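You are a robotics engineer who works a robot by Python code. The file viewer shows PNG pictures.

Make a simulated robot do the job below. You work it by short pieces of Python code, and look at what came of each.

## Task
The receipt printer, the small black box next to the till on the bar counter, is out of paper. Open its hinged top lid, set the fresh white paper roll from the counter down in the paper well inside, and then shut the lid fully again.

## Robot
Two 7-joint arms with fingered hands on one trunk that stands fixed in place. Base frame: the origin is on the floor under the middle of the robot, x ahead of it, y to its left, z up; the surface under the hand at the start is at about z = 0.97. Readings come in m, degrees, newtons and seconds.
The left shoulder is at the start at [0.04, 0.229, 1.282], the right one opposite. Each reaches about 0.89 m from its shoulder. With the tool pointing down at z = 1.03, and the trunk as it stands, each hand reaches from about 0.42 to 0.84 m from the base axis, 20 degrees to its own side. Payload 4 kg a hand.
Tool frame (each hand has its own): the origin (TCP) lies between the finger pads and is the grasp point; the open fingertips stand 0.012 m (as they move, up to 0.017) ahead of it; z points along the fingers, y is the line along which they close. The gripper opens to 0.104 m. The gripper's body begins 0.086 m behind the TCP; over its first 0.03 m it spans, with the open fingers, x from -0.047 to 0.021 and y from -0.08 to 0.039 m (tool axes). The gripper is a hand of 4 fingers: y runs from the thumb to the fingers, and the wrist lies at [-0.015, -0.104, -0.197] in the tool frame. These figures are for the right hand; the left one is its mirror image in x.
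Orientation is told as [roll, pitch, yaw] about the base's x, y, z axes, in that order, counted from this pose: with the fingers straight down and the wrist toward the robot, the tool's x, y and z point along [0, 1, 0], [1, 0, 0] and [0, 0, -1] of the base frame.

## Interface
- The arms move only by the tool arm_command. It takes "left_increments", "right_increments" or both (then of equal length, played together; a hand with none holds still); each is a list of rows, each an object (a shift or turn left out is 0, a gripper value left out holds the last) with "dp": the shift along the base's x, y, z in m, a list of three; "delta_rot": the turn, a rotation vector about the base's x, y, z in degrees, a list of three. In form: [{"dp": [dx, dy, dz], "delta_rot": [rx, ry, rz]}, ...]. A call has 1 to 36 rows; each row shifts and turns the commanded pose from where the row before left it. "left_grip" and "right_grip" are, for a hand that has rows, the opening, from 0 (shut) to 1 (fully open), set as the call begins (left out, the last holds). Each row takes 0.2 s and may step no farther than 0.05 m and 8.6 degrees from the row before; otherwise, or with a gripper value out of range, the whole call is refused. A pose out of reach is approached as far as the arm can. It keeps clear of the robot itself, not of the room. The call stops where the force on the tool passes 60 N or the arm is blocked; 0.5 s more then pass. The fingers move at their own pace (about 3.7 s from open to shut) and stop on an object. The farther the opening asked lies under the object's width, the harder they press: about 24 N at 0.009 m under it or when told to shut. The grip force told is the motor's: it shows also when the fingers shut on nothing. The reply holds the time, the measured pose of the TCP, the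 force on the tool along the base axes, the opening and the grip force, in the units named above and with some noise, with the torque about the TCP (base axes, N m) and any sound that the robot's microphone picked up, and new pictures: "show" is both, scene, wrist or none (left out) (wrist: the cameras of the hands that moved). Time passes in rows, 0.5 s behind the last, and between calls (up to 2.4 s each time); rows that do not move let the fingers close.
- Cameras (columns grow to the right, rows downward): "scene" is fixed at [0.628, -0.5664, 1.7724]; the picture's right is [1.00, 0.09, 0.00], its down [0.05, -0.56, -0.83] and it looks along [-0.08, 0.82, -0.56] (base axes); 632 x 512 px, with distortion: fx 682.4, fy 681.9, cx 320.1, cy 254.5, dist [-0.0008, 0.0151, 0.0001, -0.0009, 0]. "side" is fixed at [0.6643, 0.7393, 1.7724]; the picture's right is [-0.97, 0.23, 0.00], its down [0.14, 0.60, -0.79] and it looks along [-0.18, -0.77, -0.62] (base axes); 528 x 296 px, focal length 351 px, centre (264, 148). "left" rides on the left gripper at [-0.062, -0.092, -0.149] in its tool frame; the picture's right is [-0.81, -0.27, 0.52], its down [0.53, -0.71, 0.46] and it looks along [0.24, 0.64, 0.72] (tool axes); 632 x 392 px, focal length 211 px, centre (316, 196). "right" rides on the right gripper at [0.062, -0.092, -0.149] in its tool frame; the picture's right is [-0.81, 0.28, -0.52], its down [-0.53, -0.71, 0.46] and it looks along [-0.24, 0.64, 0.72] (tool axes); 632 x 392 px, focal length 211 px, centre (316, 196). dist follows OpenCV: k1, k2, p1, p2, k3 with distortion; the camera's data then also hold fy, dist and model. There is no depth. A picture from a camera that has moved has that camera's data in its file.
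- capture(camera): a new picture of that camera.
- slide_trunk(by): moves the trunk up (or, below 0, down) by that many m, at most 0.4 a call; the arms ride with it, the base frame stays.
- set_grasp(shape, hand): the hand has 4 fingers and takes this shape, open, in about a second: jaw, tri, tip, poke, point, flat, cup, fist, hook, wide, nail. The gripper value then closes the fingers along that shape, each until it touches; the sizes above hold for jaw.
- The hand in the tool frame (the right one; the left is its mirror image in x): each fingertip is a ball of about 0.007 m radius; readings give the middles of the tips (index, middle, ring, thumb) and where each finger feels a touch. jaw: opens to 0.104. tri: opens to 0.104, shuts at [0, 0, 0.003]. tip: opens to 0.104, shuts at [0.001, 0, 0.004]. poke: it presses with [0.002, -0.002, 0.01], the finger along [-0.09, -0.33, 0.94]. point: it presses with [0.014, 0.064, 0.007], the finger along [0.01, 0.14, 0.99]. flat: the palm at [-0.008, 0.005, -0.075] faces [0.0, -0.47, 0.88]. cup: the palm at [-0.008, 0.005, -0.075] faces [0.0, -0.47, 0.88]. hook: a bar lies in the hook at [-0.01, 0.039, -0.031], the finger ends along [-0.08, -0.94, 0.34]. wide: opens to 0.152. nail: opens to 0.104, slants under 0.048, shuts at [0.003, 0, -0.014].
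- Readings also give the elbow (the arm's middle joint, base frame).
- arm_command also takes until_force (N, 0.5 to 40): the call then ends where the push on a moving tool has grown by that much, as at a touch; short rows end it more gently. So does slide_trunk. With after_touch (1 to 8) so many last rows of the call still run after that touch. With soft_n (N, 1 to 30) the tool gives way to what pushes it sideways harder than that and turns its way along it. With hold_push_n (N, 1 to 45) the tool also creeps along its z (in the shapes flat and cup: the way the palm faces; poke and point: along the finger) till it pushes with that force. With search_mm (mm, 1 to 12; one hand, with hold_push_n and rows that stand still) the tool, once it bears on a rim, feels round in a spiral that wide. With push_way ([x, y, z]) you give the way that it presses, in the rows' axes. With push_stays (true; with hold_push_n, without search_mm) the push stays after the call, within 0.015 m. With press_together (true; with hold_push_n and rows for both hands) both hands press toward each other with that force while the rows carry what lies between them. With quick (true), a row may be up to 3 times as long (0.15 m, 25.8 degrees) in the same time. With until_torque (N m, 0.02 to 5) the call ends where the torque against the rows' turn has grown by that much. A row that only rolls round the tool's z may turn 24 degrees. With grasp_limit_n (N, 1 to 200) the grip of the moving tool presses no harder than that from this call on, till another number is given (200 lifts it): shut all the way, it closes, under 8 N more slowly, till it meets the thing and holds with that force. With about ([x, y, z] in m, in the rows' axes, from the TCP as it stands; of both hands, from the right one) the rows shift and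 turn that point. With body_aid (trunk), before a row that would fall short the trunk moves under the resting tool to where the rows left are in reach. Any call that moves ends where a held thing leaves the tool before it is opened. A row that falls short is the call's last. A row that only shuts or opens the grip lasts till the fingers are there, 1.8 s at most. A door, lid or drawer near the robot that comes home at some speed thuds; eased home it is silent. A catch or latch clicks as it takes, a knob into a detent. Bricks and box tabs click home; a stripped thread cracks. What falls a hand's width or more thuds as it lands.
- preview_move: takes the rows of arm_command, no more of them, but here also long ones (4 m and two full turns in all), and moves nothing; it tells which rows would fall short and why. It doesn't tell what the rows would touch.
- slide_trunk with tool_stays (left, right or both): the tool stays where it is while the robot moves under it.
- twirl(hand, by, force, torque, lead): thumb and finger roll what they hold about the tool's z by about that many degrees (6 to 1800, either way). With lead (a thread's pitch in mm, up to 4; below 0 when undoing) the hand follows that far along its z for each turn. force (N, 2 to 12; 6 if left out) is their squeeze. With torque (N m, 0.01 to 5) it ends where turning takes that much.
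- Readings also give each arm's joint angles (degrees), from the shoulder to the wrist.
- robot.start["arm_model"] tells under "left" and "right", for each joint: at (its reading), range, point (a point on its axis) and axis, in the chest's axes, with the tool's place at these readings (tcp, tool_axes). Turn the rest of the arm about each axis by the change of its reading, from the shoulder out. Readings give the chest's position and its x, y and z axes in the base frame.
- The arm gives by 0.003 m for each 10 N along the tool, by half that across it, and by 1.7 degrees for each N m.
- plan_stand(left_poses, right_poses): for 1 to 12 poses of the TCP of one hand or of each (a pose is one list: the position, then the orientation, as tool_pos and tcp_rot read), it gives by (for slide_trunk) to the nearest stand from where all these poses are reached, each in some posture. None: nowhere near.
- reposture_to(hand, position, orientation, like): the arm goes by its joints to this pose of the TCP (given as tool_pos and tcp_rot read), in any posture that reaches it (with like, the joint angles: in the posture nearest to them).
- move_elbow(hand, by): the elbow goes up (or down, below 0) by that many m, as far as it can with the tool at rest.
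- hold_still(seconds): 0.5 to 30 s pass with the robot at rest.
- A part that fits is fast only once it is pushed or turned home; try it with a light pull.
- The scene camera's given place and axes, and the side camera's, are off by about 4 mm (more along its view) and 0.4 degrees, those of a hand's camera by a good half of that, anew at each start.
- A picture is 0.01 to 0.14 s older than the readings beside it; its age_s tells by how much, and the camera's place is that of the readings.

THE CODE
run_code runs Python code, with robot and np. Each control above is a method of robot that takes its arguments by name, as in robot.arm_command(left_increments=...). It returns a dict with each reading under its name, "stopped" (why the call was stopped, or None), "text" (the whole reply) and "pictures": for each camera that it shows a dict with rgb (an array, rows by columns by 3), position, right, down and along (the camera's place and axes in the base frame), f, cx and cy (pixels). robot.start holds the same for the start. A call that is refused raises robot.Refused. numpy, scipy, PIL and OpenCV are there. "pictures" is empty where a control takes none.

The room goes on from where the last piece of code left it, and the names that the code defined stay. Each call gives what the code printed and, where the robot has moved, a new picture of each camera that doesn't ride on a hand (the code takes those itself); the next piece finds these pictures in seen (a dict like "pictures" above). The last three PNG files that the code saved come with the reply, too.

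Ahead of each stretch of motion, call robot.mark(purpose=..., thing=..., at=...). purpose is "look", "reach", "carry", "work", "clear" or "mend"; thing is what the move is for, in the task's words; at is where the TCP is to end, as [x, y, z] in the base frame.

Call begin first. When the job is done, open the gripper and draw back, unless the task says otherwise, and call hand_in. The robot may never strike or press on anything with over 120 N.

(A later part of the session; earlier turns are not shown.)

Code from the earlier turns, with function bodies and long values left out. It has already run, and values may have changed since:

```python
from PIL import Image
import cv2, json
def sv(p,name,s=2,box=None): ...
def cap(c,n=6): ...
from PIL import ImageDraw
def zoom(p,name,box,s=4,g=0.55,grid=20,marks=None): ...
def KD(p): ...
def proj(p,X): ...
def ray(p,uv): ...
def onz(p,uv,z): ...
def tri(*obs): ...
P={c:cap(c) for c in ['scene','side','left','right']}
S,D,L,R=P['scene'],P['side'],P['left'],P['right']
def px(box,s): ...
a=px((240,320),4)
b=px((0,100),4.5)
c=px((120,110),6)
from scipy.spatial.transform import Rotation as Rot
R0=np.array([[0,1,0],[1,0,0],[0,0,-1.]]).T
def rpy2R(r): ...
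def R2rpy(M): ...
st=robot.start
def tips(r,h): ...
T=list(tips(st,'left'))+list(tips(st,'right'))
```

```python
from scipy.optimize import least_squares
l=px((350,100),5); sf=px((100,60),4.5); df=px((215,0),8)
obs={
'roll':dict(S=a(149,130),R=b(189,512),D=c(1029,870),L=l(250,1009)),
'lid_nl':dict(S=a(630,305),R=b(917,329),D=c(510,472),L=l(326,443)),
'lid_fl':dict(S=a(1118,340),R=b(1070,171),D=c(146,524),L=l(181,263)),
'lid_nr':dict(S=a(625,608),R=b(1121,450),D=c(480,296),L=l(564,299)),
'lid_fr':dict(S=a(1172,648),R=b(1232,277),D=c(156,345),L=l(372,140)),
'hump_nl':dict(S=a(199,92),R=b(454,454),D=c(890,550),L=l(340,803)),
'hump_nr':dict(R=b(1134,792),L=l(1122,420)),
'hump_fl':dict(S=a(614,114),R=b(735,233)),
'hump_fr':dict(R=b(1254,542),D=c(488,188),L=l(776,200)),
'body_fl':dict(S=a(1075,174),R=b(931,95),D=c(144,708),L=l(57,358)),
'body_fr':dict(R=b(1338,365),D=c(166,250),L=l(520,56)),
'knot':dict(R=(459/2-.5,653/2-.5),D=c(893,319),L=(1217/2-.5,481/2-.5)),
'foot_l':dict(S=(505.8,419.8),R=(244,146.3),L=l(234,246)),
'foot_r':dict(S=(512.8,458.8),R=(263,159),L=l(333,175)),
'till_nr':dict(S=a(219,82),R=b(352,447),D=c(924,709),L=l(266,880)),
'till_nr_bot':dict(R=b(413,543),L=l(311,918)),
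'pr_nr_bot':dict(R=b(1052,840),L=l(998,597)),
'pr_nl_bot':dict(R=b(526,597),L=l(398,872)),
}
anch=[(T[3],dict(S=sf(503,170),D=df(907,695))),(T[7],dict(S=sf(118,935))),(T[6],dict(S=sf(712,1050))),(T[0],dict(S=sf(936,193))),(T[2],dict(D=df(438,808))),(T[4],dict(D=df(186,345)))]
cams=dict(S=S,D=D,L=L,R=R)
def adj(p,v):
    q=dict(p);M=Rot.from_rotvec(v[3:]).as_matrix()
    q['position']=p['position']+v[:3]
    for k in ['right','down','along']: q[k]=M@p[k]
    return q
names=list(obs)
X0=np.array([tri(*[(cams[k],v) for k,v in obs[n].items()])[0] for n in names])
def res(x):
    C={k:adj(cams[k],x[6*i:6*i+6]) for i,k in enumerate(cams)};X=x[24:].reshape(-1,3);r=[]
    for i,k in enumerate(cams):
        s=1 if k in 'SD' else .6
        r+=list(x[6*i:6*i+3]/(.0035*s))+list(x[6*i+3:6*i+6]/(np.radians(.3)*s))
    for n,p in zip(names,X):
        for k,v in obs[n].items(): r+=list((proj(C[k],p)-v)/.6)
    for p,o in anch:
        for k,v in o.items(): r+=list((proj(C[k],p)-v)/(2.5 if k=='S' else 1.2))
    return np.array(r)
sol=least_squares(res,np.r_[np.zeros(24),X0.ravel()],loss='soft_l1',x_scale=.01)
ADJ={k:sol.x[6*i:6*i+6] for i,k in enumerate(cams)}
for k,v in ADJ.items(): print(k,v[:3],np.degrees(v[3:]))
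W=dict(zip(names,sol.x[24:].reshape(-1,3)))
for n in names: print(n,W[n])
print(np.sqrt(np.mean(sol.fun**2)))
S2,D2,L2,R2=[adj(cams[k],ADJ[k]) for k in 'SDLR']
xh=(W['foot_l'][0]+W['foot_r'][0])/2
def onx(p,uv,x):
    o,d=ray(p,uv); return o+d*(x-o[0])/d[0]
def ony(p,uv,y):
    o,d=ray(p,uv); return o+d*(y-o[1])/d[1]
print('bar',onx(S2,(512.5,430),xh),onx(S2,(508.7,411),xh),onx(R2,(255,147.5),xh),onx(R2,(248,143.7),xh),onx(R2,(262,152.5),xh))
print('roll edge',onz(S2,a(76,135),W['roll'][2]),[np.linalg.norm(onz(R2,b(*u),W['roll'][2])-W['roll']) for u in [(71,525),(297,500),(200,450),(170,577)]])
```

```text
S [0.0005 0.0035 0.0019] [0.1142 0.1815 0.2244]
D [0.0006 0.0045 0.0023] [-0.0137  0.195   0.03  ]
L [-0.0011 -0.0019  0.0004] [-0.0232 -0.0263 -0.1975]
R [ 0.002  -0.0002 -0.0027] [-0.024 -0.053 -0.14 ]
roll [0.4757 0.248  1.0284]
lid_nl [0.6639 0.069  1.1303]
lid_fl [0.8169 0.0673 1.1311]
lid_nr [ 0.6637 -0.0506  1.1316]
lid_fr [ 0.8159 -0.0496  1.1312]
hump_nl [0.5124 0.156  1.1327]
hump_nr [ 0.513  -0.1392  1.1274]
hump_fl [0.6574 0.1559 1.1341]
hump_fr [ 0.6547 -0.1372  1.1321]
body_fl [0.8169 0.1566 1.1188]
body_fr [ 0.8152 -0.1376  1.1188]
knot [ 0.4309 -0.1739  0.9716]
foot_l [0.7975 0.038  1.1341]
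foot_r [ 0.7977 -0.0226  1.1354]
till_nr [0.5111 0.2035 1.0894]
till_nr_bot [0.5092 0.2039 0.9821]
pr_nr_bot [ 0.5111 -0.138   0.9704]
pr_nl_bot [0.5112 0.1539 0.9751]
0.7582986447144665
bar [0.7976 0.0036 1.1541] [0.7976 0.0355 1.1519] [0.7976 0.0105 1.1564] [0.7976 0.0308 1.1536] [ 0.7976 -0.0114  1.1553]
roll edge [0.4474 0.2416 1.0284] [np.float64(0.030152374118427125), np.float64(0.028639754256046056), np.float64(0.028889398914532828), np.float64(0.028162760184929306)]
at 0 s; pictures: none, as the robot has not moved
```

```python
h2=lambda X,Y:(X/2-.5,Y/2-.5); h25=lambda X,Y:(X/2.5-.5,Y/2.5-.5)
print('mon top right back',tri((S2,h2(711,162)),(D2,c(775,158))))
print('mon top right front',tri((S2,h2(760,160)),(D2,c(655,138))))
print('mon bot right front',tri((S2,h2(843,528)),(R2,h2(214,165))))
print('mon top left',onx(S2,h2(825,22),0.65))
print('jar mouth',tri((D2,h25(548,234)),(R2,h2(645,510)),(L2,h2(1235,165))))
print('hang bottom',tri((D2,h25(255,130)),(R2,h2(815,192))),tri((S2,h2(1198,450)),(R2,h2(682,60))))
print('pillar',tri((D2,h25(343,497)),(L2,h2(955,225))))
AM=st['arm_model']
def chest(r): return np.array(r['chest position']),np.array(r['chest axes']).T
def fk(h,q,r=None):
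    m=AM[h];cp,cR=chest(r or st);M=np.eye(3);t=np.zeros(3);pts=[]
    for i in range(7):
        p=np.array(m['point'][i]);ax=np.array(m['axis'][i]);ax=ax/np.linalg.norm(ax)
        pts.append(M@p+t)
        Ri=Rot.from_rotvec(ax*np.radians(q[i]-m['at'][i])).as_matrix()
        t=t+M@(p-Ri@p);M=M@Ri
    return cp+cR@(M@np.array(m['tcp'])+t),cR@M@np.array(m['tool_axes']).T,cp+np.array(pts)@cR.T
for h in ['left','right']:
    p,M,pts=fk(h,st[h+'_joint angles']);print(p,R2rpy(M),pts, M.T@(pts[5]-p))
```

```text
mon top right back (array([0.5872, 0.3143, 1.4584]), [0.0001, 0.0001])
mon top right front (array([0.6181, 0.3065, 1.4638]), [0.0016, 0.0016])
mon bot right front (array([0.6957, 0.2945, 1.1846]), [0.0008, 0.0008])
mon top left [0.65   0.1287 1.5976]
jar mouth (array([ 0.5801, -0.2286,  1.2376]), [0.0006, 0.0033, 0.0038])
hang bottom (array([ 0.8755, -0.1975,  1.4403]), [0.0264, 0.0264]) (array([ 0.8214, -0.0297,  1.4732]), [0.0126, 0.0126])
pillar (array([ 0.939 , -0.2976,  0.8367]), [0.0452, 0.0452])
[0.46   0.2143 1.4798] [ 0.044  -0.7831  0.0983] [[0.0418 0.159  1.2826]
 [0.0419 0.23   1.2826]
 [0.1013 0.2994 1.3309]
 [0.2489 0.44   1.4632]
 [0.2943 0.3858 1.5414]
 [0.3527 0.2289 1.6756]
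 [0.3865 0.229  1.6322]] [ 0.015  -0.1045 -0.1972]
[ 0.4585 -0.1095  1.452 ] [-0.1391 -0.8691 -0.107 ] [[ 0.0418 -0.1568  1.2826]
 [ 0.0418 -0.2278  1.2826]
 [ 0.086  -0.2825  1.3584]
 [ 0.2034 -0.3848  1.5449]
 [ 0.2604 -0.3106  1.5935]
 [ 0.3511 -0.1239  1.6476]
 [ 0.3848 -0.124   1.6042]] [-0.0151 -0.1044 -0.1972]
at 0 s; pictures: none, as the robot has not moved
```

```python
sil=[(S2,h2(1260,160)),(S2,h2(1200,420)),(R2,h2(703,2)),(R2,h2(684,50)),(R2,h2(1035,5)),(R2,h2(860,168)),(D2,h25(290,2)),(D2,h25(301,75)),(D2,h25(215,105))]
def f(x):
    r=[]
    for p,uv in sil:
        o,d=ray(p,uv);d2=d[:2]/np.linalg.norm(d[:2]);v=x[:2]-o[:2]
        r.append(abs(v[0]*d2[1]-v[1]*d2[0])-x[2])
    return r
s=least_squares(f,[.9,-.1,.07]);print(s.x,s.fun)
for p,uv in [(S2,h2(1198,460)),(R2,h2(682,60)),(R2,h2(840,185)),(D2,h25(301,90))]:
    o,d=ray(p,uv);t=(s.x[:2]-o[:2])@d[:2]/(d[:2]@d[:2]);print(o+t*d)
r=robot.capture(camera='scene');print(r['text'])
import inspect
print([m for m in dir(robot) if not m.startswith('_')])
for pitch in [0,-10,-20,-30,-40]:
    print(pitch,robot.plan_stand(right_poses=[[0.7976,0.008,1.155,0,pitch,0]])['text'])
```

```text
[ 0.9222 -0.1134  0.1077] [ 0.0207  0.018  -0.0023 -0.0092  0.0074  0.0079  0.0165  0.0105 -0.0695]
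[ 0.807  -0.0716  1.4789]
[ 0.9163 -0.0183  1.4616]
[ 0.8854 -0.2217  1.4835]
[ 0.8088 -0.1321  1.4724]
taken
['Refused', 'start']
0 by: None
-10 by: None
-20 by: None
-30 by: 0.0
-40 by: 0.0
at 0 s; pictures: scene, side
```

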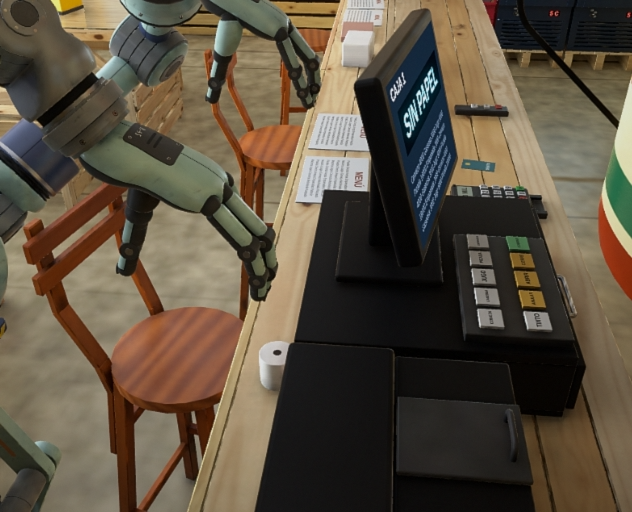

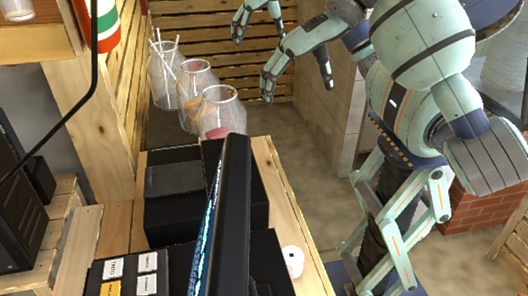

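```python
from scipy.interpolate import CubicSpline, PchipInterpolator
from scipy.spatial.transform import Slerp
last=st
def pose(h,r=None):
    r=r or last; return np.array(r[h+'_tool_pos'],float),rpy2R(r[h+'_tcp_rot'])
def rows_from(ps):
    out=[]
    for (p0,M0),(p1,M1) in zip(ps[:-1],ps[1:]):
        out.append(dict(dp=[float(v) for v in p1-p0],delta_rot=[float(v) for v in np.degrees(Rot.from_matrix(M1@M0.T).as_rotvec())]))
    return out
def path(wps,v=0.03,w=6.,n=None,ease=True):
    Pp=np.array([x[0] for x in wps],float);Ms=[x[1] if np.shape(x[1])==(3,3) else rpy2R(x[1]) for x in wps]
    d=[max(np.linalg.norm(Pp[i+1]-Pp[i])/v,np.degrees(Rot.from_matrix(Ms[i+1]@Ms[i].T).magnitude())/w,1e-3) for i in range(len(wps)-1)]
    s=np.r_[0,np.cumsum(d)]
    rv=np.array([Rot.from_matrix(M@Ms[0].T).as_rotvec() for M in Ms])
    fp=PchipInterpolator(s,Pp);fr=PchipInterpolator(s,rv)
    n=n or int(np.ceil(s[-1]*1.25))+1
    t=np.linspace(0,1,n+1)
    if ease:
        tt=np.linspace(0,1,401);vel=np.minimum(1,np.minimum(tt,1-tt)/.22+.08);cs=np.r_[0,np.cumsum((vel[1:]+vel[:-1])/2)];t=np.interp(t,tt,cs/cs[-1])
    return [(fp(u),Rot.from_rotvec(fr(u)).as_matrix()@Ms[0]) for u in t*s[-1]]
def show(r,hs=('left','right')):
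    print('\n'.join(x for x in r['text'].split('\n') if not any(x.startswith(h+'_') for h in ('left','right') if h not in hs)))
def cmd(**k):
    global last
    last=robot.arm_command(**k);show(last,[h for h in ('left','right') if h+'_increments' in k]);return last
HB=np.array([0.7976,0.015,1.155]);HG=np.array([0.664,0.015,1.127])
def Ry(a): return Rot.from_euler('y',a,degrees=True).as_matrix()
def arc(th,hb=None): return HG+Ry(-th)@((HB if hb is None else hb)-HG)
pre=HB+np.array([-0.012,0,0.04])
ps=path([pose('right'),([0.68,-0.01,1.32],[0,-22,0]),(pre,[0,-30,0])])
full=ps+[(HB,rpy2R([0,-30,0]))]+[(arc(t),rpy2R([0,-30-t*.42,0])) for t in range(10,121,10)]
print(len(ps),len(full))
r=robot.preview_move(right_increments=rows_from(full));print(r)
for pitch in [-22,-24,-26,-28]:
    print(pitch,robot.preview_move(right_increments=rows_from(ps+[(HB,rpy2R([0,pitch,0]))]))['text'])
```

```text
20 33
{'stopped': None, 'text': 'every row is in reach\nright fingertips at the last pose, as now bent (base frame): [[0.584, 0.02, 1.285], [0.585, 0.003, 1.285], [0.581, -0.014, 1.286], [0.563, 0.014, 1.169]]', 'every row is in reach': '', 'right fingertips at the last pose, as now bent (base frame)': [[0.584, 0.02, 1.285], [0.585, 0.003, 1.285], [0.581, -0.014, 1.286], [0.563, 0.014, 1.169]], 'pictures': {}}
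-22 every row is in reach
right fingertips at the last pose, as now bent (base frame): [[0.851, 0.02, 1.173], [0.852, 0.003, 1.173], [0.851, -0.014, 1.176], [0.742, 0.014, 1.13]]
-24 every row is in reach
right fingertips at the last pose, as now bent (base frame): [[0.85, 0.02, 1.175], [0.851, 0.003, 1.175], [0.85, -0.014, 1.178], [0.743, 0.014, 1.128]]
-26 every row is in reach
right fingertips at the last pose, as now bent (base frame): [[0.849, 0.02, 1.177], [0.851, 0.003, 1.176], [0.849, -0.014, 1.18], [0.744, 0.014, 1.126]]
-28 every row is in reach
right fingertips at the last pose, as now bent (base frame): [[0.848, 0.02, 1.179], [0.85, 0.003, 1.178], [0.848, -0.014, 1.182], [0.745, 0.014, 1.125]]
at 0 s; pictures: scene, side
```

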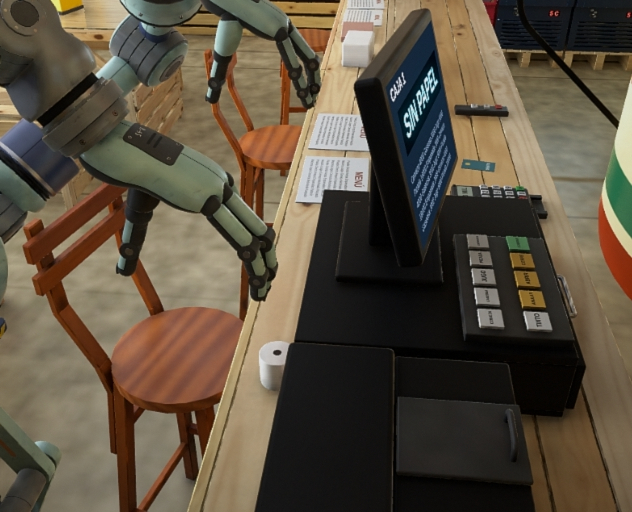

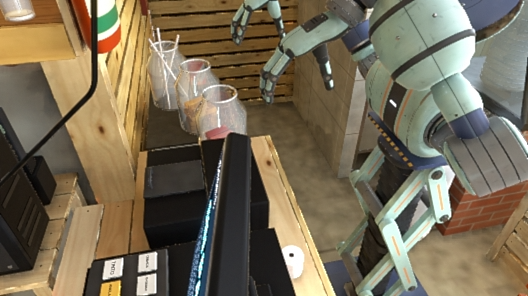

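```python
pre=HB+np.array([-0.012,0,0.032])
robot.mark(purpose='reach',thing='handle of the printer lid',at=list(map(float,HB)))
ps=path([pose('right'),([0.68,-0.01,1.32],[0,-20,0]),(pre,[0,-27,0])])
r=cmd(right_increments=rows_from(ps),right_grip=0.28)
Sx=adj(cap('scene',3),ADJ['S']);Rx=cap('right',3);Dx=adj(cap('side',3),ADJ['D'])
bar=np.array([[.7976,-.0226,1.131],[.7976,-.0226,1.155],[.7976,.038,1.155],[.7976,.038,1.131]])
mk=list(tips(r,'right'))+[bar]
zoom(Sx,'a.png',(340,280,600,512),s=4,marks=mk);zoom(Rx,'b.png',(150,100,450,340),s=4,marks=mk);zoom(Dx,'c.png',(120,110,260,230),s=7,marks=mk)
```

```text
time_s: 4.8
right_tool_pos: [0.7832, 0.0129, 1.1876]
right_tcp_rot: [0.1, -26.9, 0.0]
right_force: [-0.8, 0.6, -1.1]
right_wrist_torque: [0.02, 0.03, -0.03]
right_finger_gap: 0.0292
right_finger_force: 0.1
right_shape: jaw
right_fingertips: [[0.0062, 0.022, 0.0045], [-0.0111, 0.0223, 0.0039], [-0.0273, 0.022, -0.0003], [0.0009, -0.0232, 0.0024]]
right_joint angles: [110.3, 4.0, -119.5, 64.7, -127.7, 49.1, -92.4]
right_elbow: [0.3707, -0.2302, 1.3879]
right joints allow a turn about the tool's z of: [50.0, -30.0]
trunk travel left (down, up): [-0.487, 0.02]
chest position: [0.0195, 0.0011, 1.2825]
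chest axes: [[0.9999, -0.0001, -0.0138], [0.0001, 1.0, 0.0], [0.0138, 0.0, 0.9999]]
at 5 s; pictures: scene, side, a.png, b.png, c.png
```

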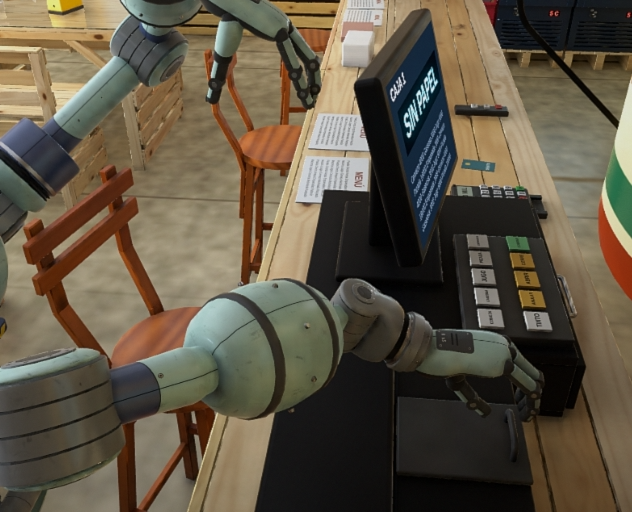

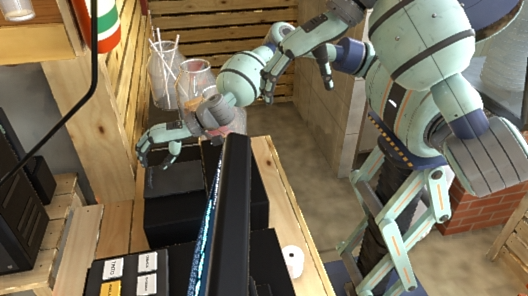

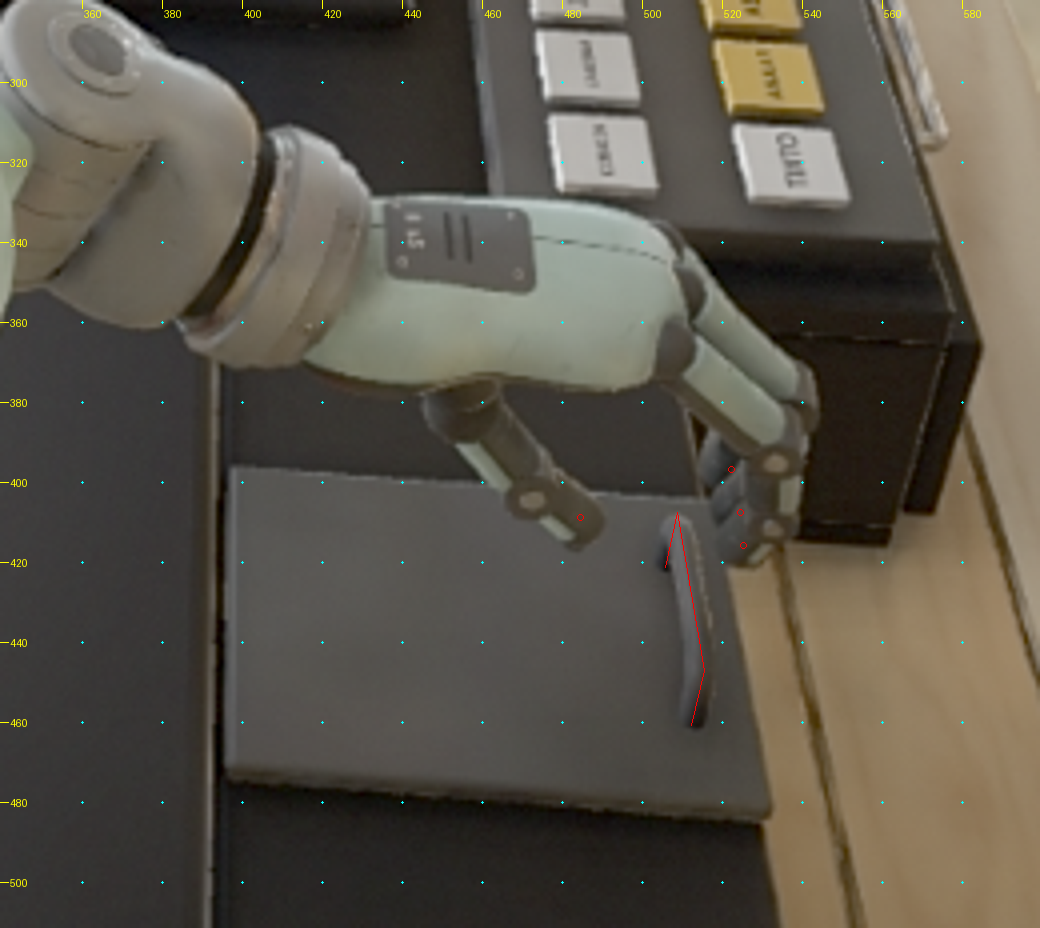

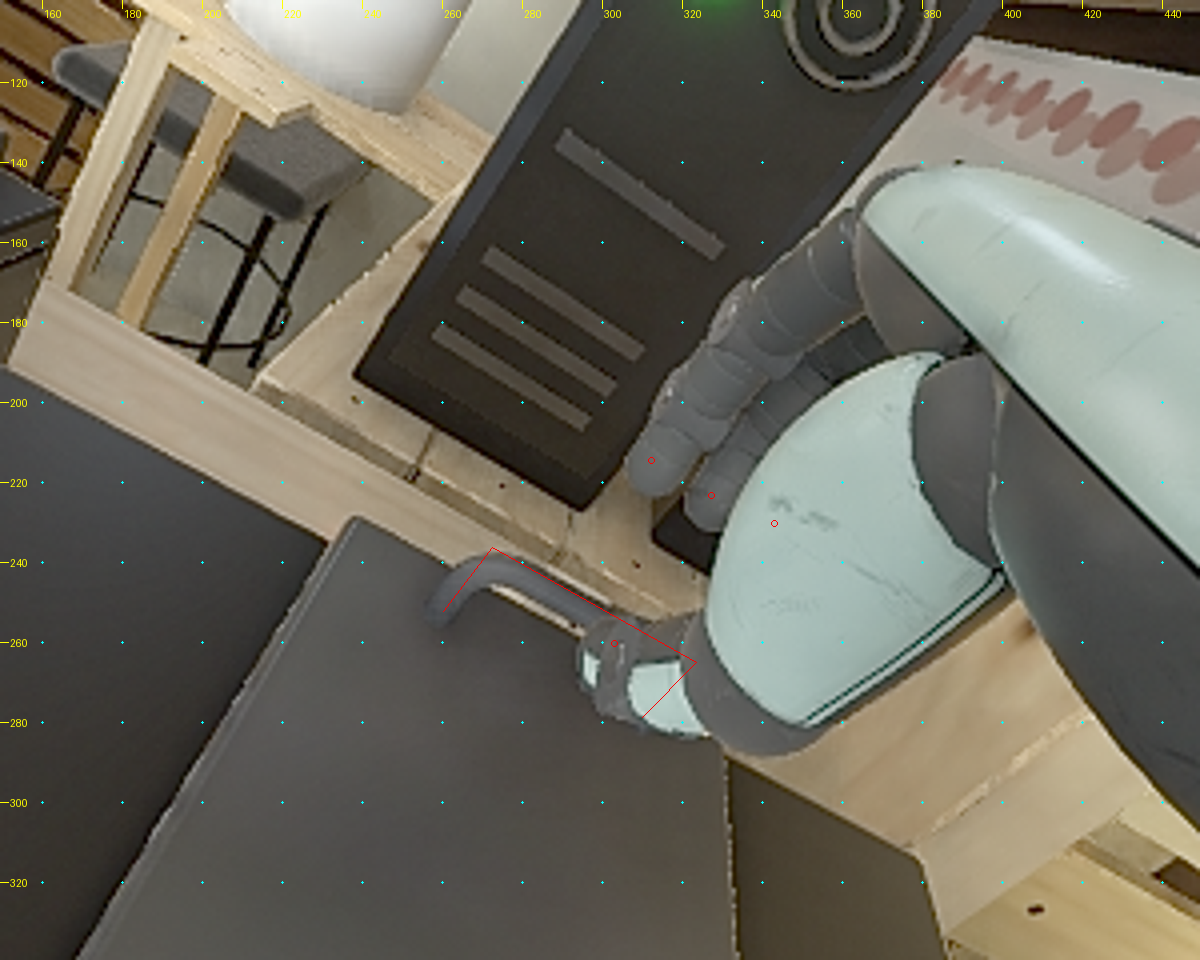

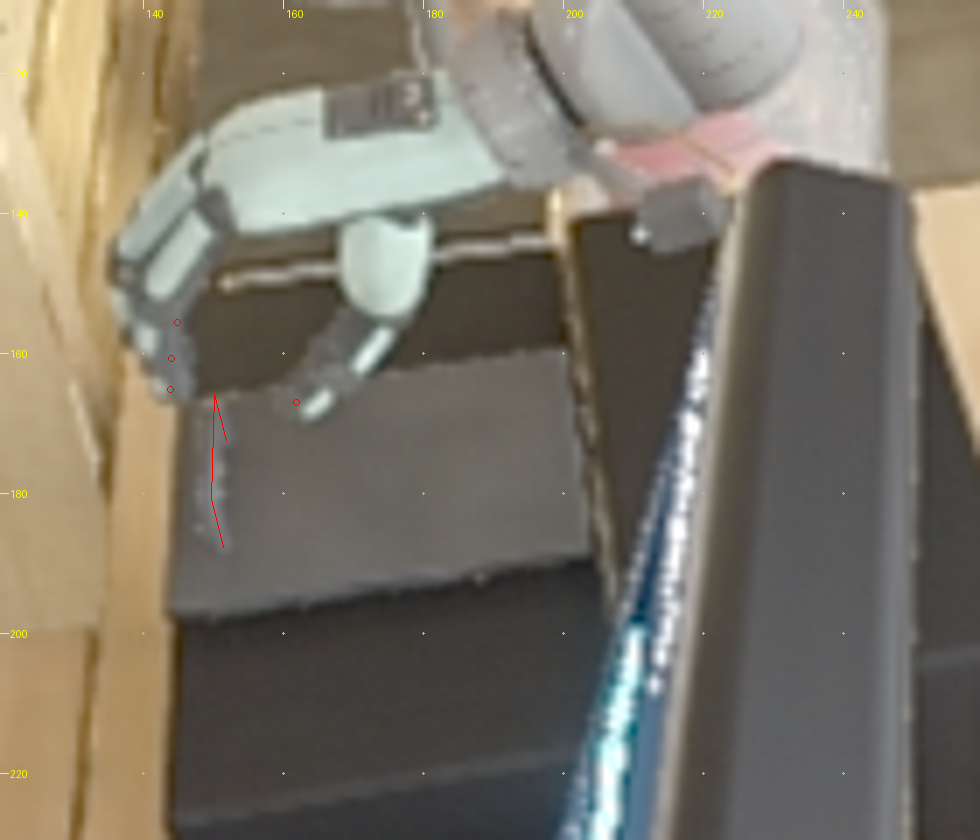

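```python
HB=np.array([0.7975,0.014,1.1528])
ps=path([pose('right'),(HB,[0,-27,0])],n=6)
r=cmd(right_increments=rows_from(ps),right_grip=0.21,until_force=6)
if r['stopped'] is None or np.linalg.norm(pose('right')[0]-HB)<0.004:
    r=cmd(right_increments=[{}]*3,right_grip=0.0,grasp_limit_n=16)
def views(h='right',mk=None,sb=(340,250,600,512),hb=(150,100,450,340),db=(120,90,280,230)):
    global Sx,Hx,Dx
    Sx=adj(cap('scene',3),ADJ['S']);Hx=cap(h,3);Dx=adj(cap('side',3),ADJ['D'])
    zoom(Sx,'a.png',sb,s=1050/(sb[2]-sb[0]),marks=mk);zoom(Hx,'b.png',hb,s=1200/(hb[2]-hb[0]),marks=mk);zoom(Dx,'c.png',db,s=1000/(db[2]-db[0]),marks=mk)
views()
```

```text
time_s: 7.3
right_tool_pos: [0.7979, 0.0159, 1.1512]
right_tcp_rot: [0.1, -26.8, 0.0]
right_force: [-1.0, 0.8, -0.1]
right_wrist_torque: [-0.01, 0.03, 0.0]
right_finger_gap: 0.0232
right_finger_force: 0.0
right_shape: jaw
right_fingertips: [[0.006, 0.0177, 0.0035], [-0.0101, 0.0176, 0.0041], [-0.0276, 0.0185, 0.0002], [0.0008, -0.0184, 0.0027]]
right_joint angles: [105.9, 1.9, -120.6, 59.6, -130.1, 46.4, -91.6]
right_elbow: [0.3748, -0.2138, 1.3658]
right joints allow a turn about the tool's z of: [40.0, -30.0]
trunk travel left (down, up): [-0.487, 0.02]
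chest position: [0.0194, 0.0011, 1.2825]
chest axes: [[0.9999, 0.0, -0.0137], [0.0, 1.0, 0.0], [0.0137, 0.0, 0.9999]]
time_s: 9.1
right_tool_pos: [0.798, 0.0147, 1.15]
right_tcp_rot: [-0.7, -27.0, 0.3]
right_force: [2.3, 0.1, 0.1]
right_mean force: [1.09, -0.18, 0.44]
right_wrist_torque: [-0.1, 0.01, 0.12]
right_finger_gap: 0.0054
right_finger_force: 16.5
right_shape: jaw
right_fingertips: [[0.0067, 0.0097, 0.0035], [-0.0112, 0.0108, 0.0039], [-0.0281, 0.0102, 0.0004], [0.0, -0.0068, 0.002]]
right_touch: [[0.0061, 0.0045, 0.0026], [-0.0111, 0.0047, 0.0015], [-0.0263, 0.006, 0.0007], [0.0002, -0.0025, 0.0012]]
right_joint angles: [105.9, 1.7, -120.8, 59.4, -130.1, 46.5, -92.0]
right_elbow: [0.3756, -0.2119, 1.3629]
right joints allow a turn about the tool's z of: [40.0, -30.0]
trunk travel left (down, up): [-0.487, 0.02]
chest position: [0.0174, -0.0014, 1.2814]
chest axes: [[0.9999, 0.0, -0.0142], [0.0, 1.0, 0.0], [0.0142, 0.0, 0.9999]]
at 9 s; pictures: scene, side, a.png, b.png, c.png
```

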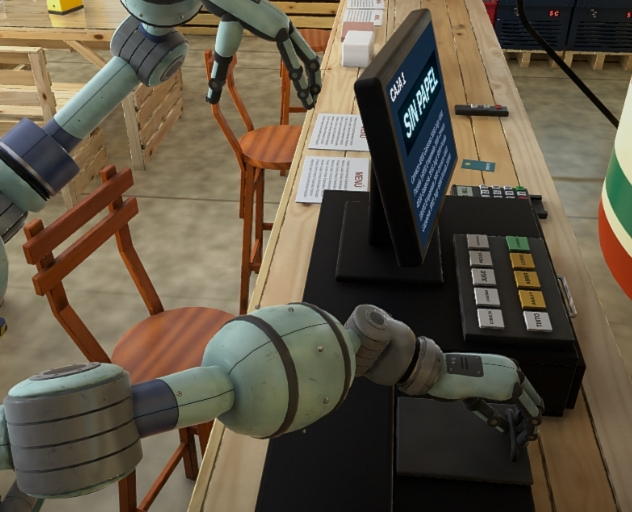

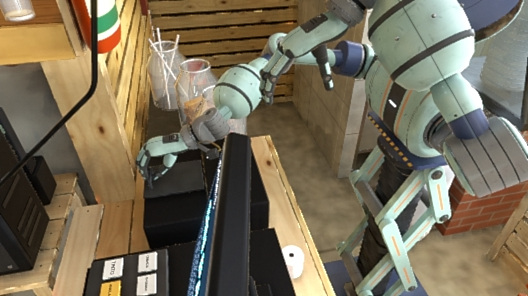

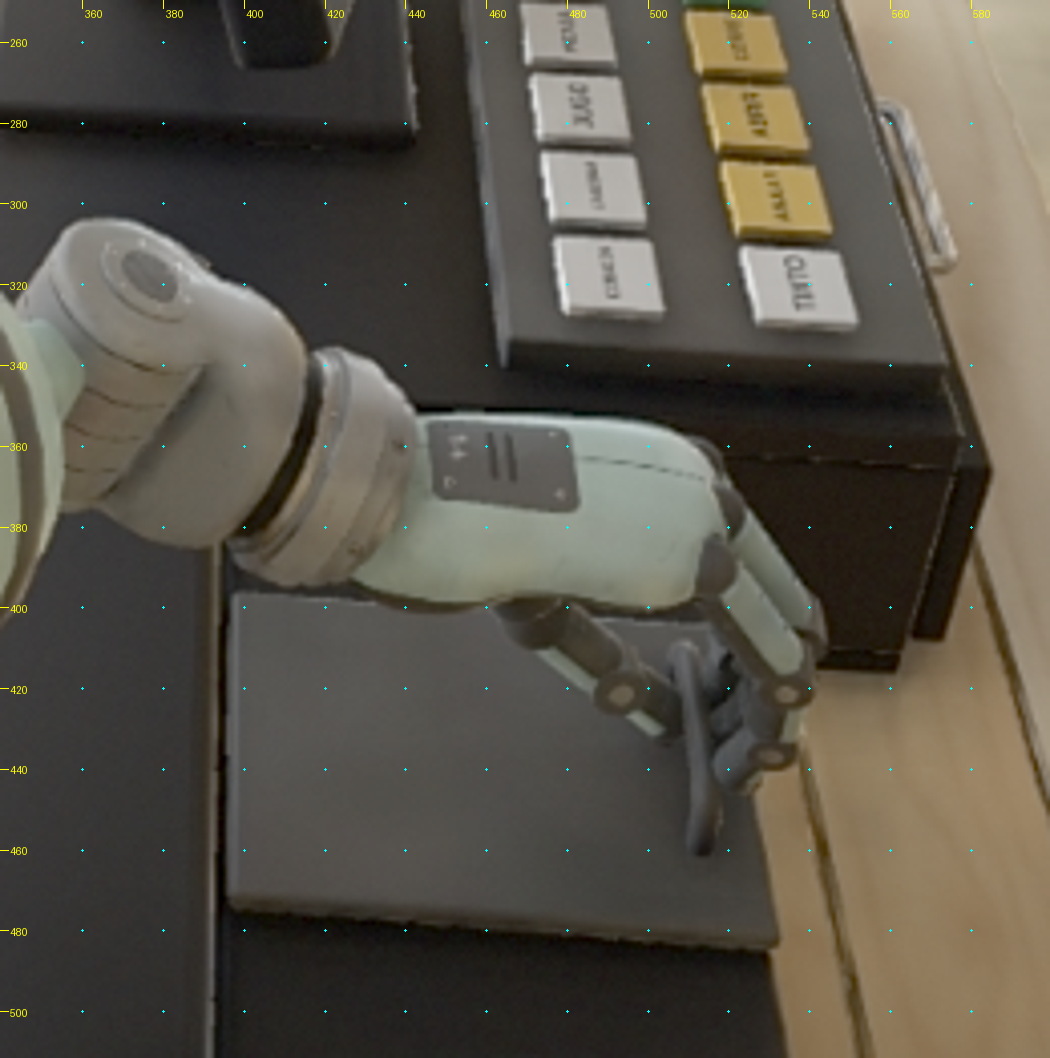

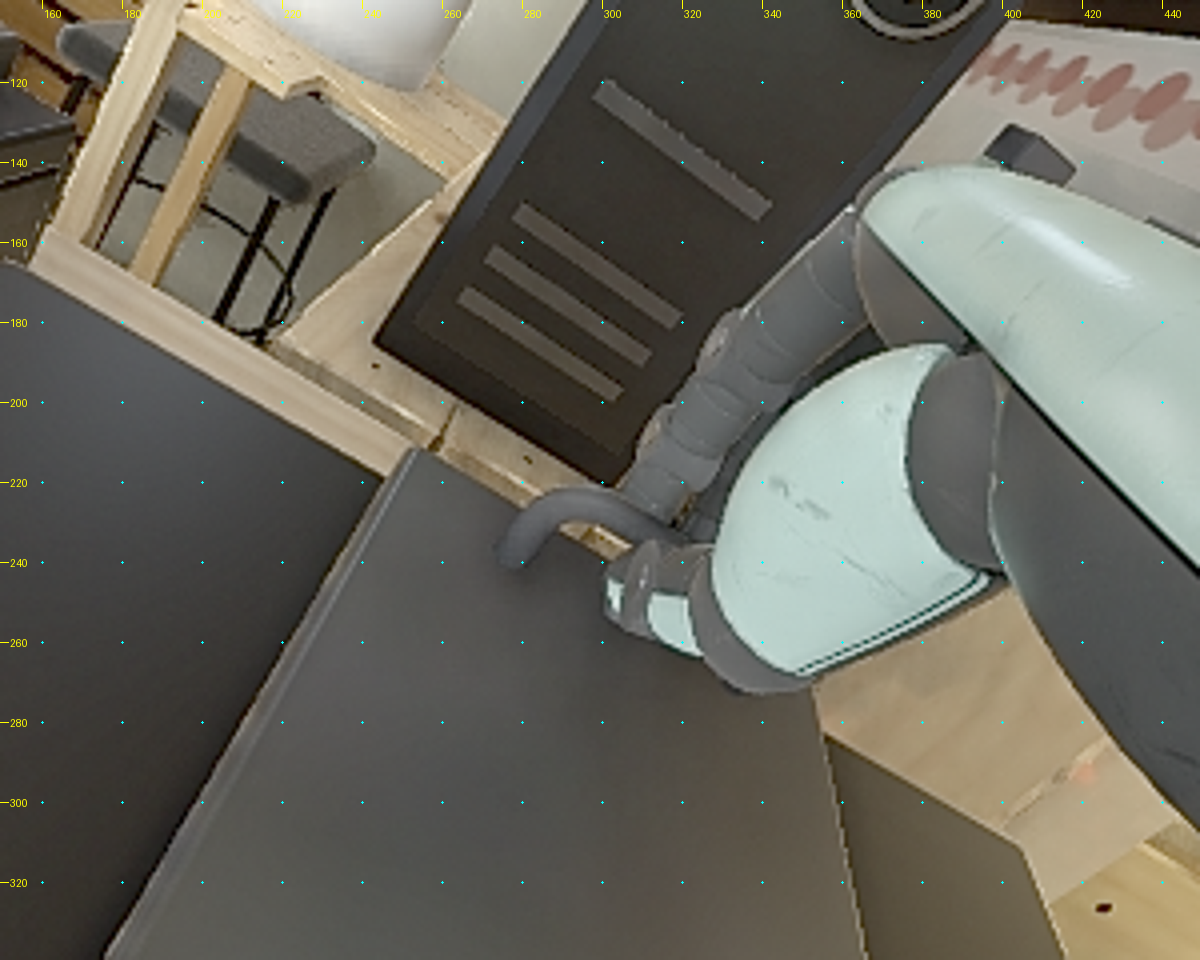

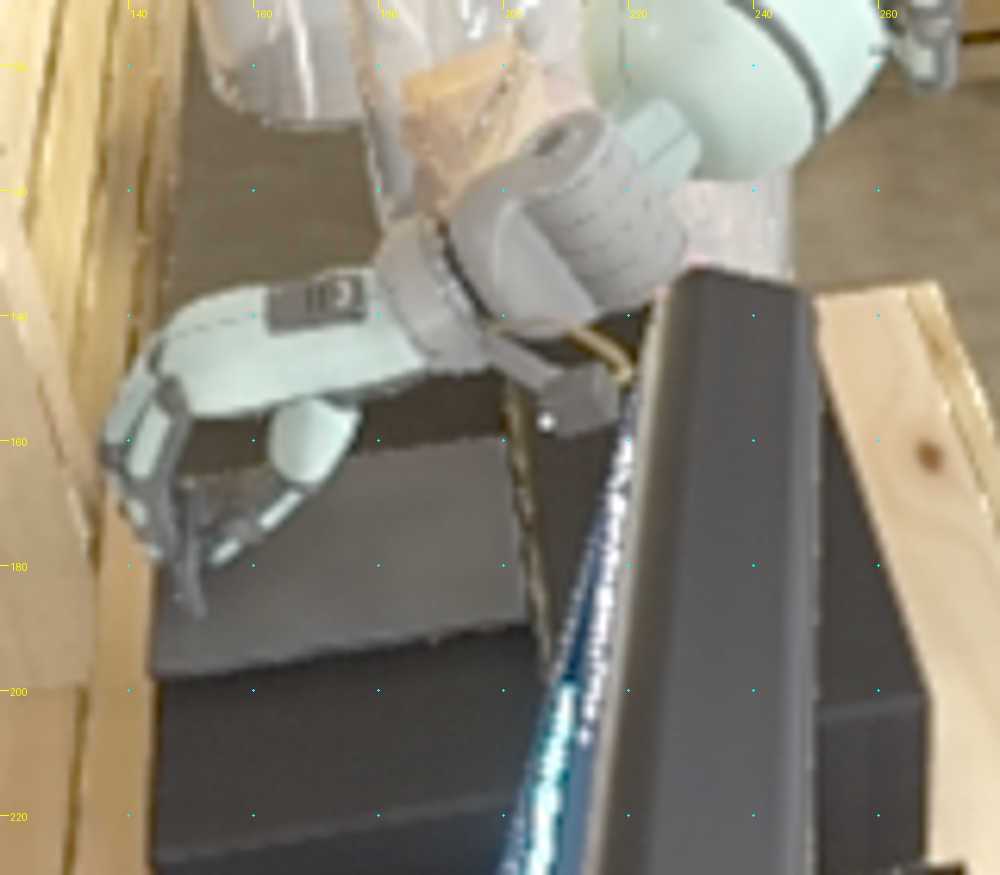

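```python
HB0=np.array([0.798,0.015,1.1505])
def pit(t): return -27-np.interp(t,[0,45,90,120],[0,25,43,50])
robot.mark(purpose='work',thing='printer lid (open it)',at=list(map(float,arc(100,HB0))))
ths=[0,1.5,4,7,11,15,20,25,30,35,40,45]
r=cmd(right_increments=rows_from([(arc(t,HB0),rpy2R([0,pit(t),0])) for t in ths]),until_force=14)
def lidmk(t,hg=None):
    hg=HG if hg is None else hg
    c=np.array([[.664,.068,1.131],[.8165,.068,1.131],[.8165,-.05,1.131],[.664,-.05,1.131],[.664,.068,1.131]])
    return [hg+(c-hg)@Ry(-t).T]
views(mk=lidmk(45))
```

```text
time_s: 13.9
right_tool_pos: [0.743, 0.0141, 1.243]
right_tcp_rot: [-0.6, -52.7, 0.5]
right_force: [6.1, 0.6, 7.4]
right_wrist_torque: [-0.18, -0.08, 0.04]
right_finger_gap: 0.0043
right_finger_force: 15.7
right_shape: jaw
right_fingertips: [[0.0052, 0.0097, 0.0031], [-0.0112, 0.0108, 0.0039], [-0.028, 0.0113, 0.0005], [0.0003, -0.0063, 0.0025]]
right_touch: [[0.0061, 0.0052, 0.0017], [-0.0113, 0.0061, 0.0008], [-0.0273, 0.0071, 0.0004], [0.0013, -0.0008, 0.0014]]
right_joint angles: [114.6, 8.3, -123.2, 87.6, -163.1, 68.1, -62.6]
right_elbow: [0.3622, -0.256, 1.4096]
right joints allow a turn about the tool's z of: [100.0, -10.0]
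trunk travel left (down, up): [-0.487, 0.02]
chest position: [0.0173, -0.0009, 1.2809]
chest axes: [[0.9999, 0.0, -0.0141], [0.0, 1.0, -0.0004], [0.0141, 0.0004, 0.9999]]
at 14 s; pictures: scene, side, a.png, b.png, c.png
```

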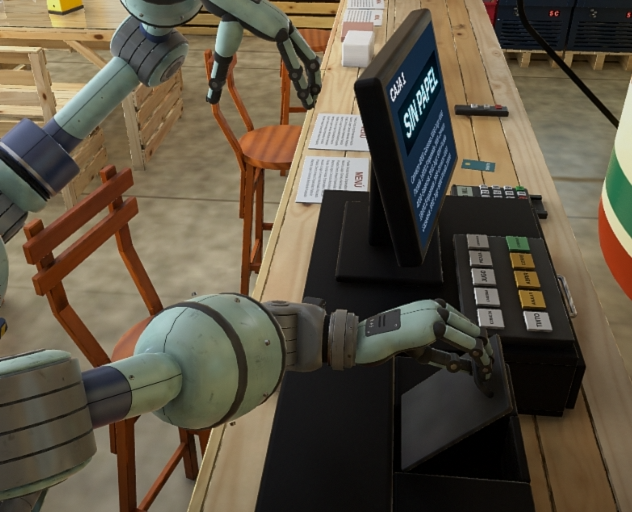

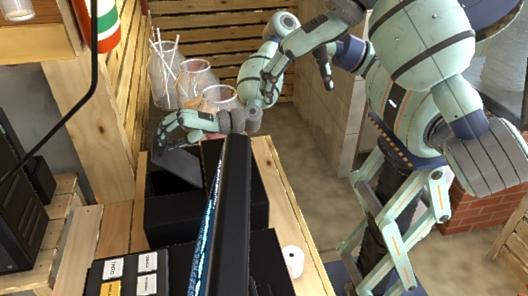

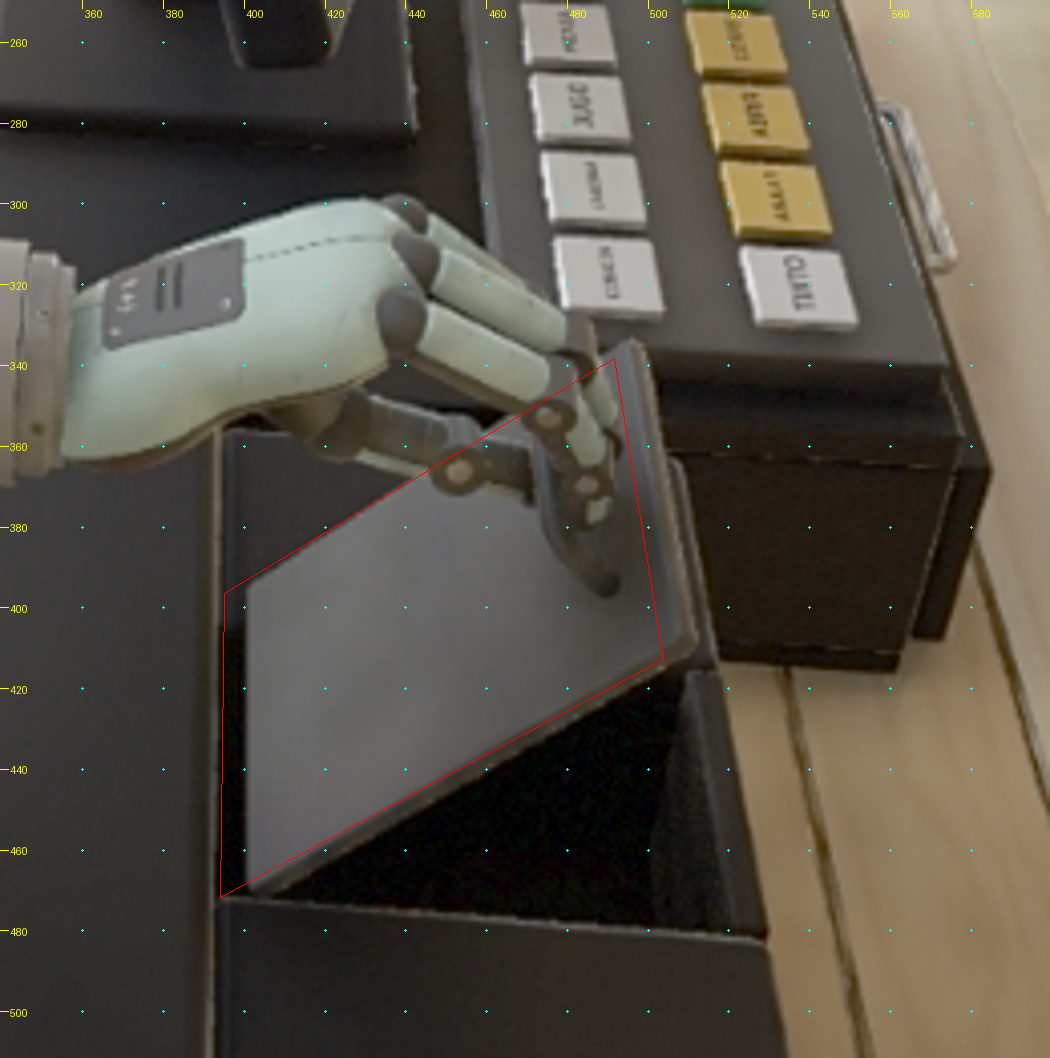

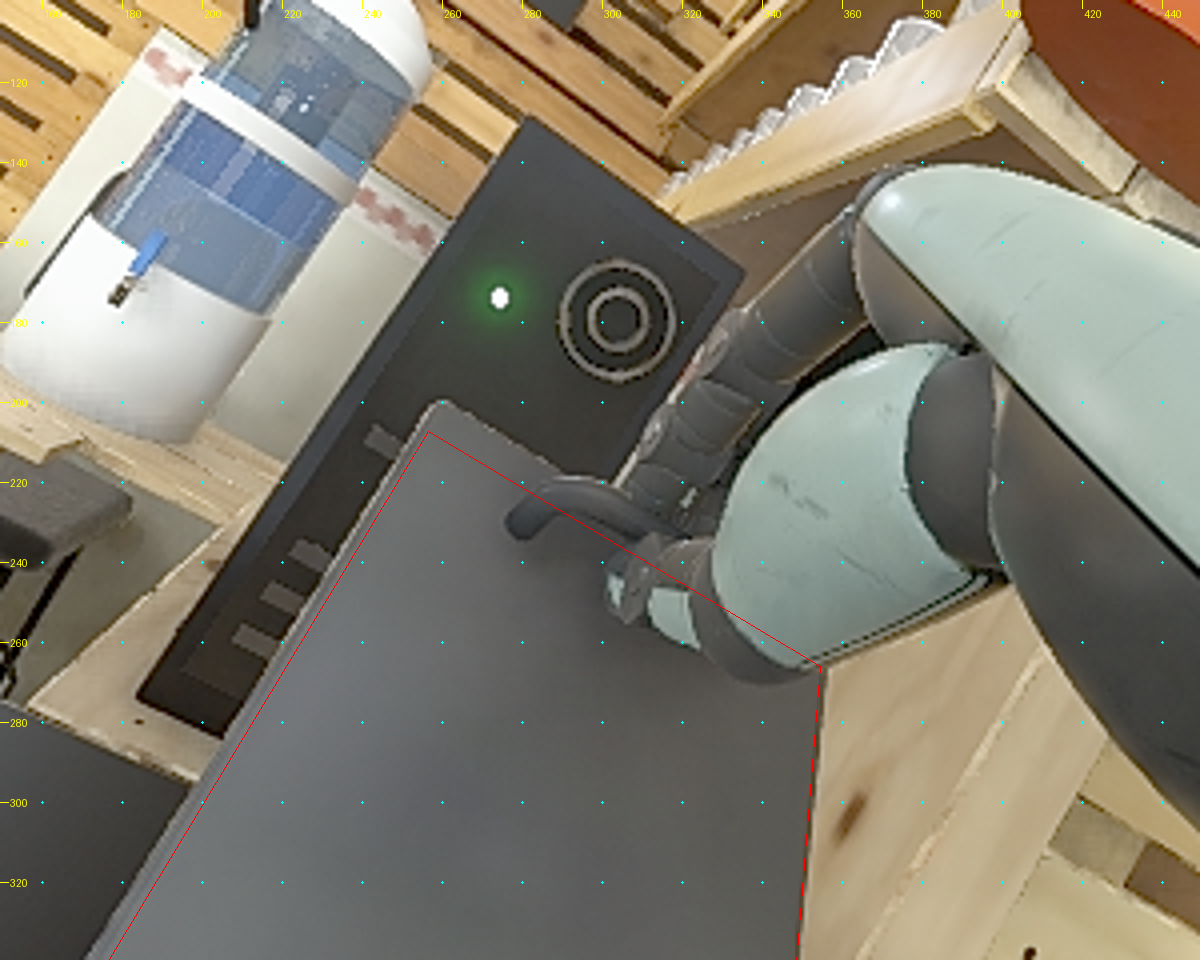

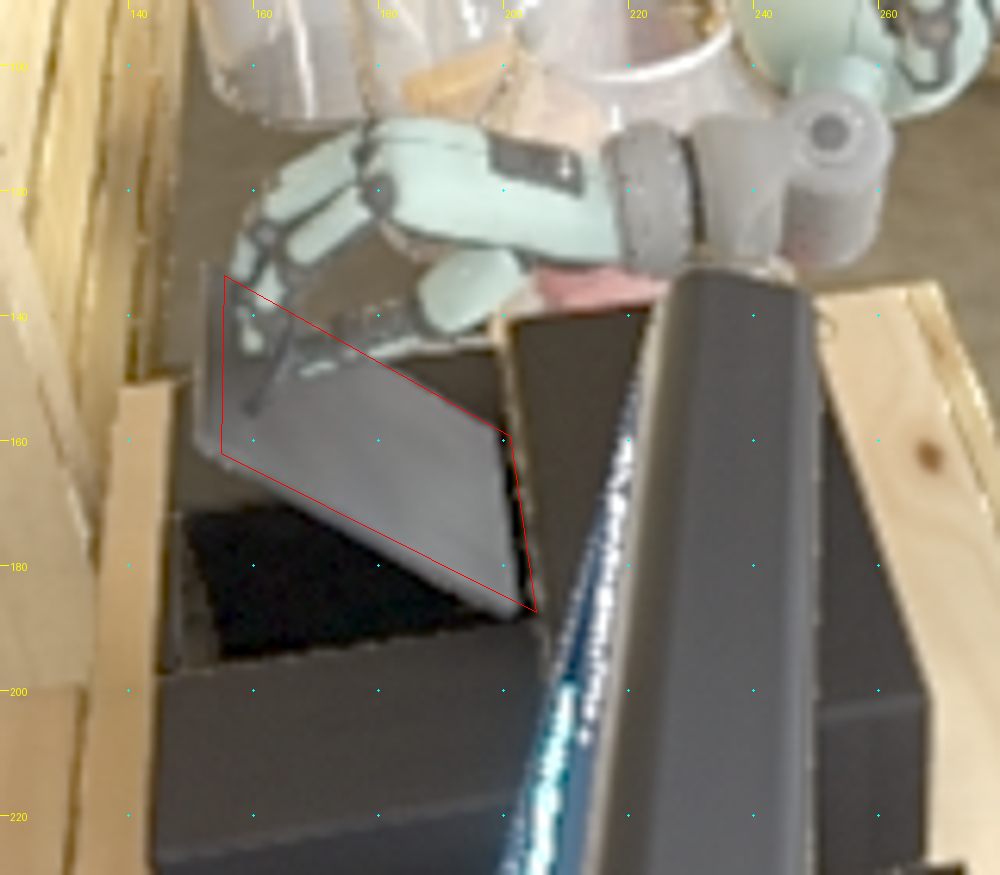

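```python
aa=px((340,250),1050/260);bb=px((150,100),4);cc=px((120,90),1000/160)
o2=[('lid_nl',Sx,aa(246,589)),('lid_nr',Sx,aa(246,886)),('lid_fl',Sx,aa(630,338)),('lid_fr',Sx,aa(686,640)),('lid_fl',Hx,bb(441,397)),('lid_nr',Dx,cc(496,432)),('lid_nl',Dx,cc(521,609))]
def f(x):
    hg=np.array([x[0],0,x[1]])
    return np.concatenate([proj(p,hg+Ry(-x[2])@(W[n]-hg))-uv for n,p,uv in o2])
s=least_squares(f,[.664,1.13,45]);print(s.x,s.fun)
HG=np.array([s.x[0],0.015,s.x[1]]);th=s.x[2]
print(arc(th,HB0),pose('right')[0])
cmdp=np.array([0.664,0.015,1.127])+Ry(-45)@(HB0-np.array([0.664,0.015,1.127]));print(cmdp)
for pe in [43,35,30]:
    def pit(t): return -27-np.interp(t,[0,45,90,120],[0,25,pe,pe+7])
    ps=[(cmdp,rpy2R([0,-52,0]))]+[(arc(t,HB0),rpy2R([0,pit(t),0])) for t in range(50,121,5)]
    print(pe,robot.preview_move(right_increments=rows_from(ps))['text'])
```

```text
[ 0.6619  1.1377 46.5062] [ 0.628  -1.3421 -0.4149  0.8438  0.8428  0.63   -0.9682 -0.0865  2.3299
  1.5038 -0.0835 -0.4267 -0.5209  0.196 ]
[0.7463 0.015  1.2452] [0.743  0.0141 1.243 ]
[0.7421 0.015  1.2384]
43 every row is in reach
right fingertips at the last pose, as now bent (base frame): [[0.589, 0.021, 1.259], [0.589, 0.004, 1.259], [0.586, -0.013, 1.26], [0.583, 0.016, 1.244]]
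35 every row is in reach
right fingertips at the last pose, as now bent (base frame): [[0.59, 0.021, 1.258], [0.59, 0.004, 1.258], [0.587, -0.013, 1.26], [0.582, 0.016, 1.243]]
30 every row is in reach
right fingertips at the last pose, as now bent (base frame): [[0.591, 0.021, 1.257], [0.591, 0.004, 1.257], [0.588, -0.013, 1.259], [0.582, 0.016, 1.244]]
at 14 s; pictures: scene, side
```

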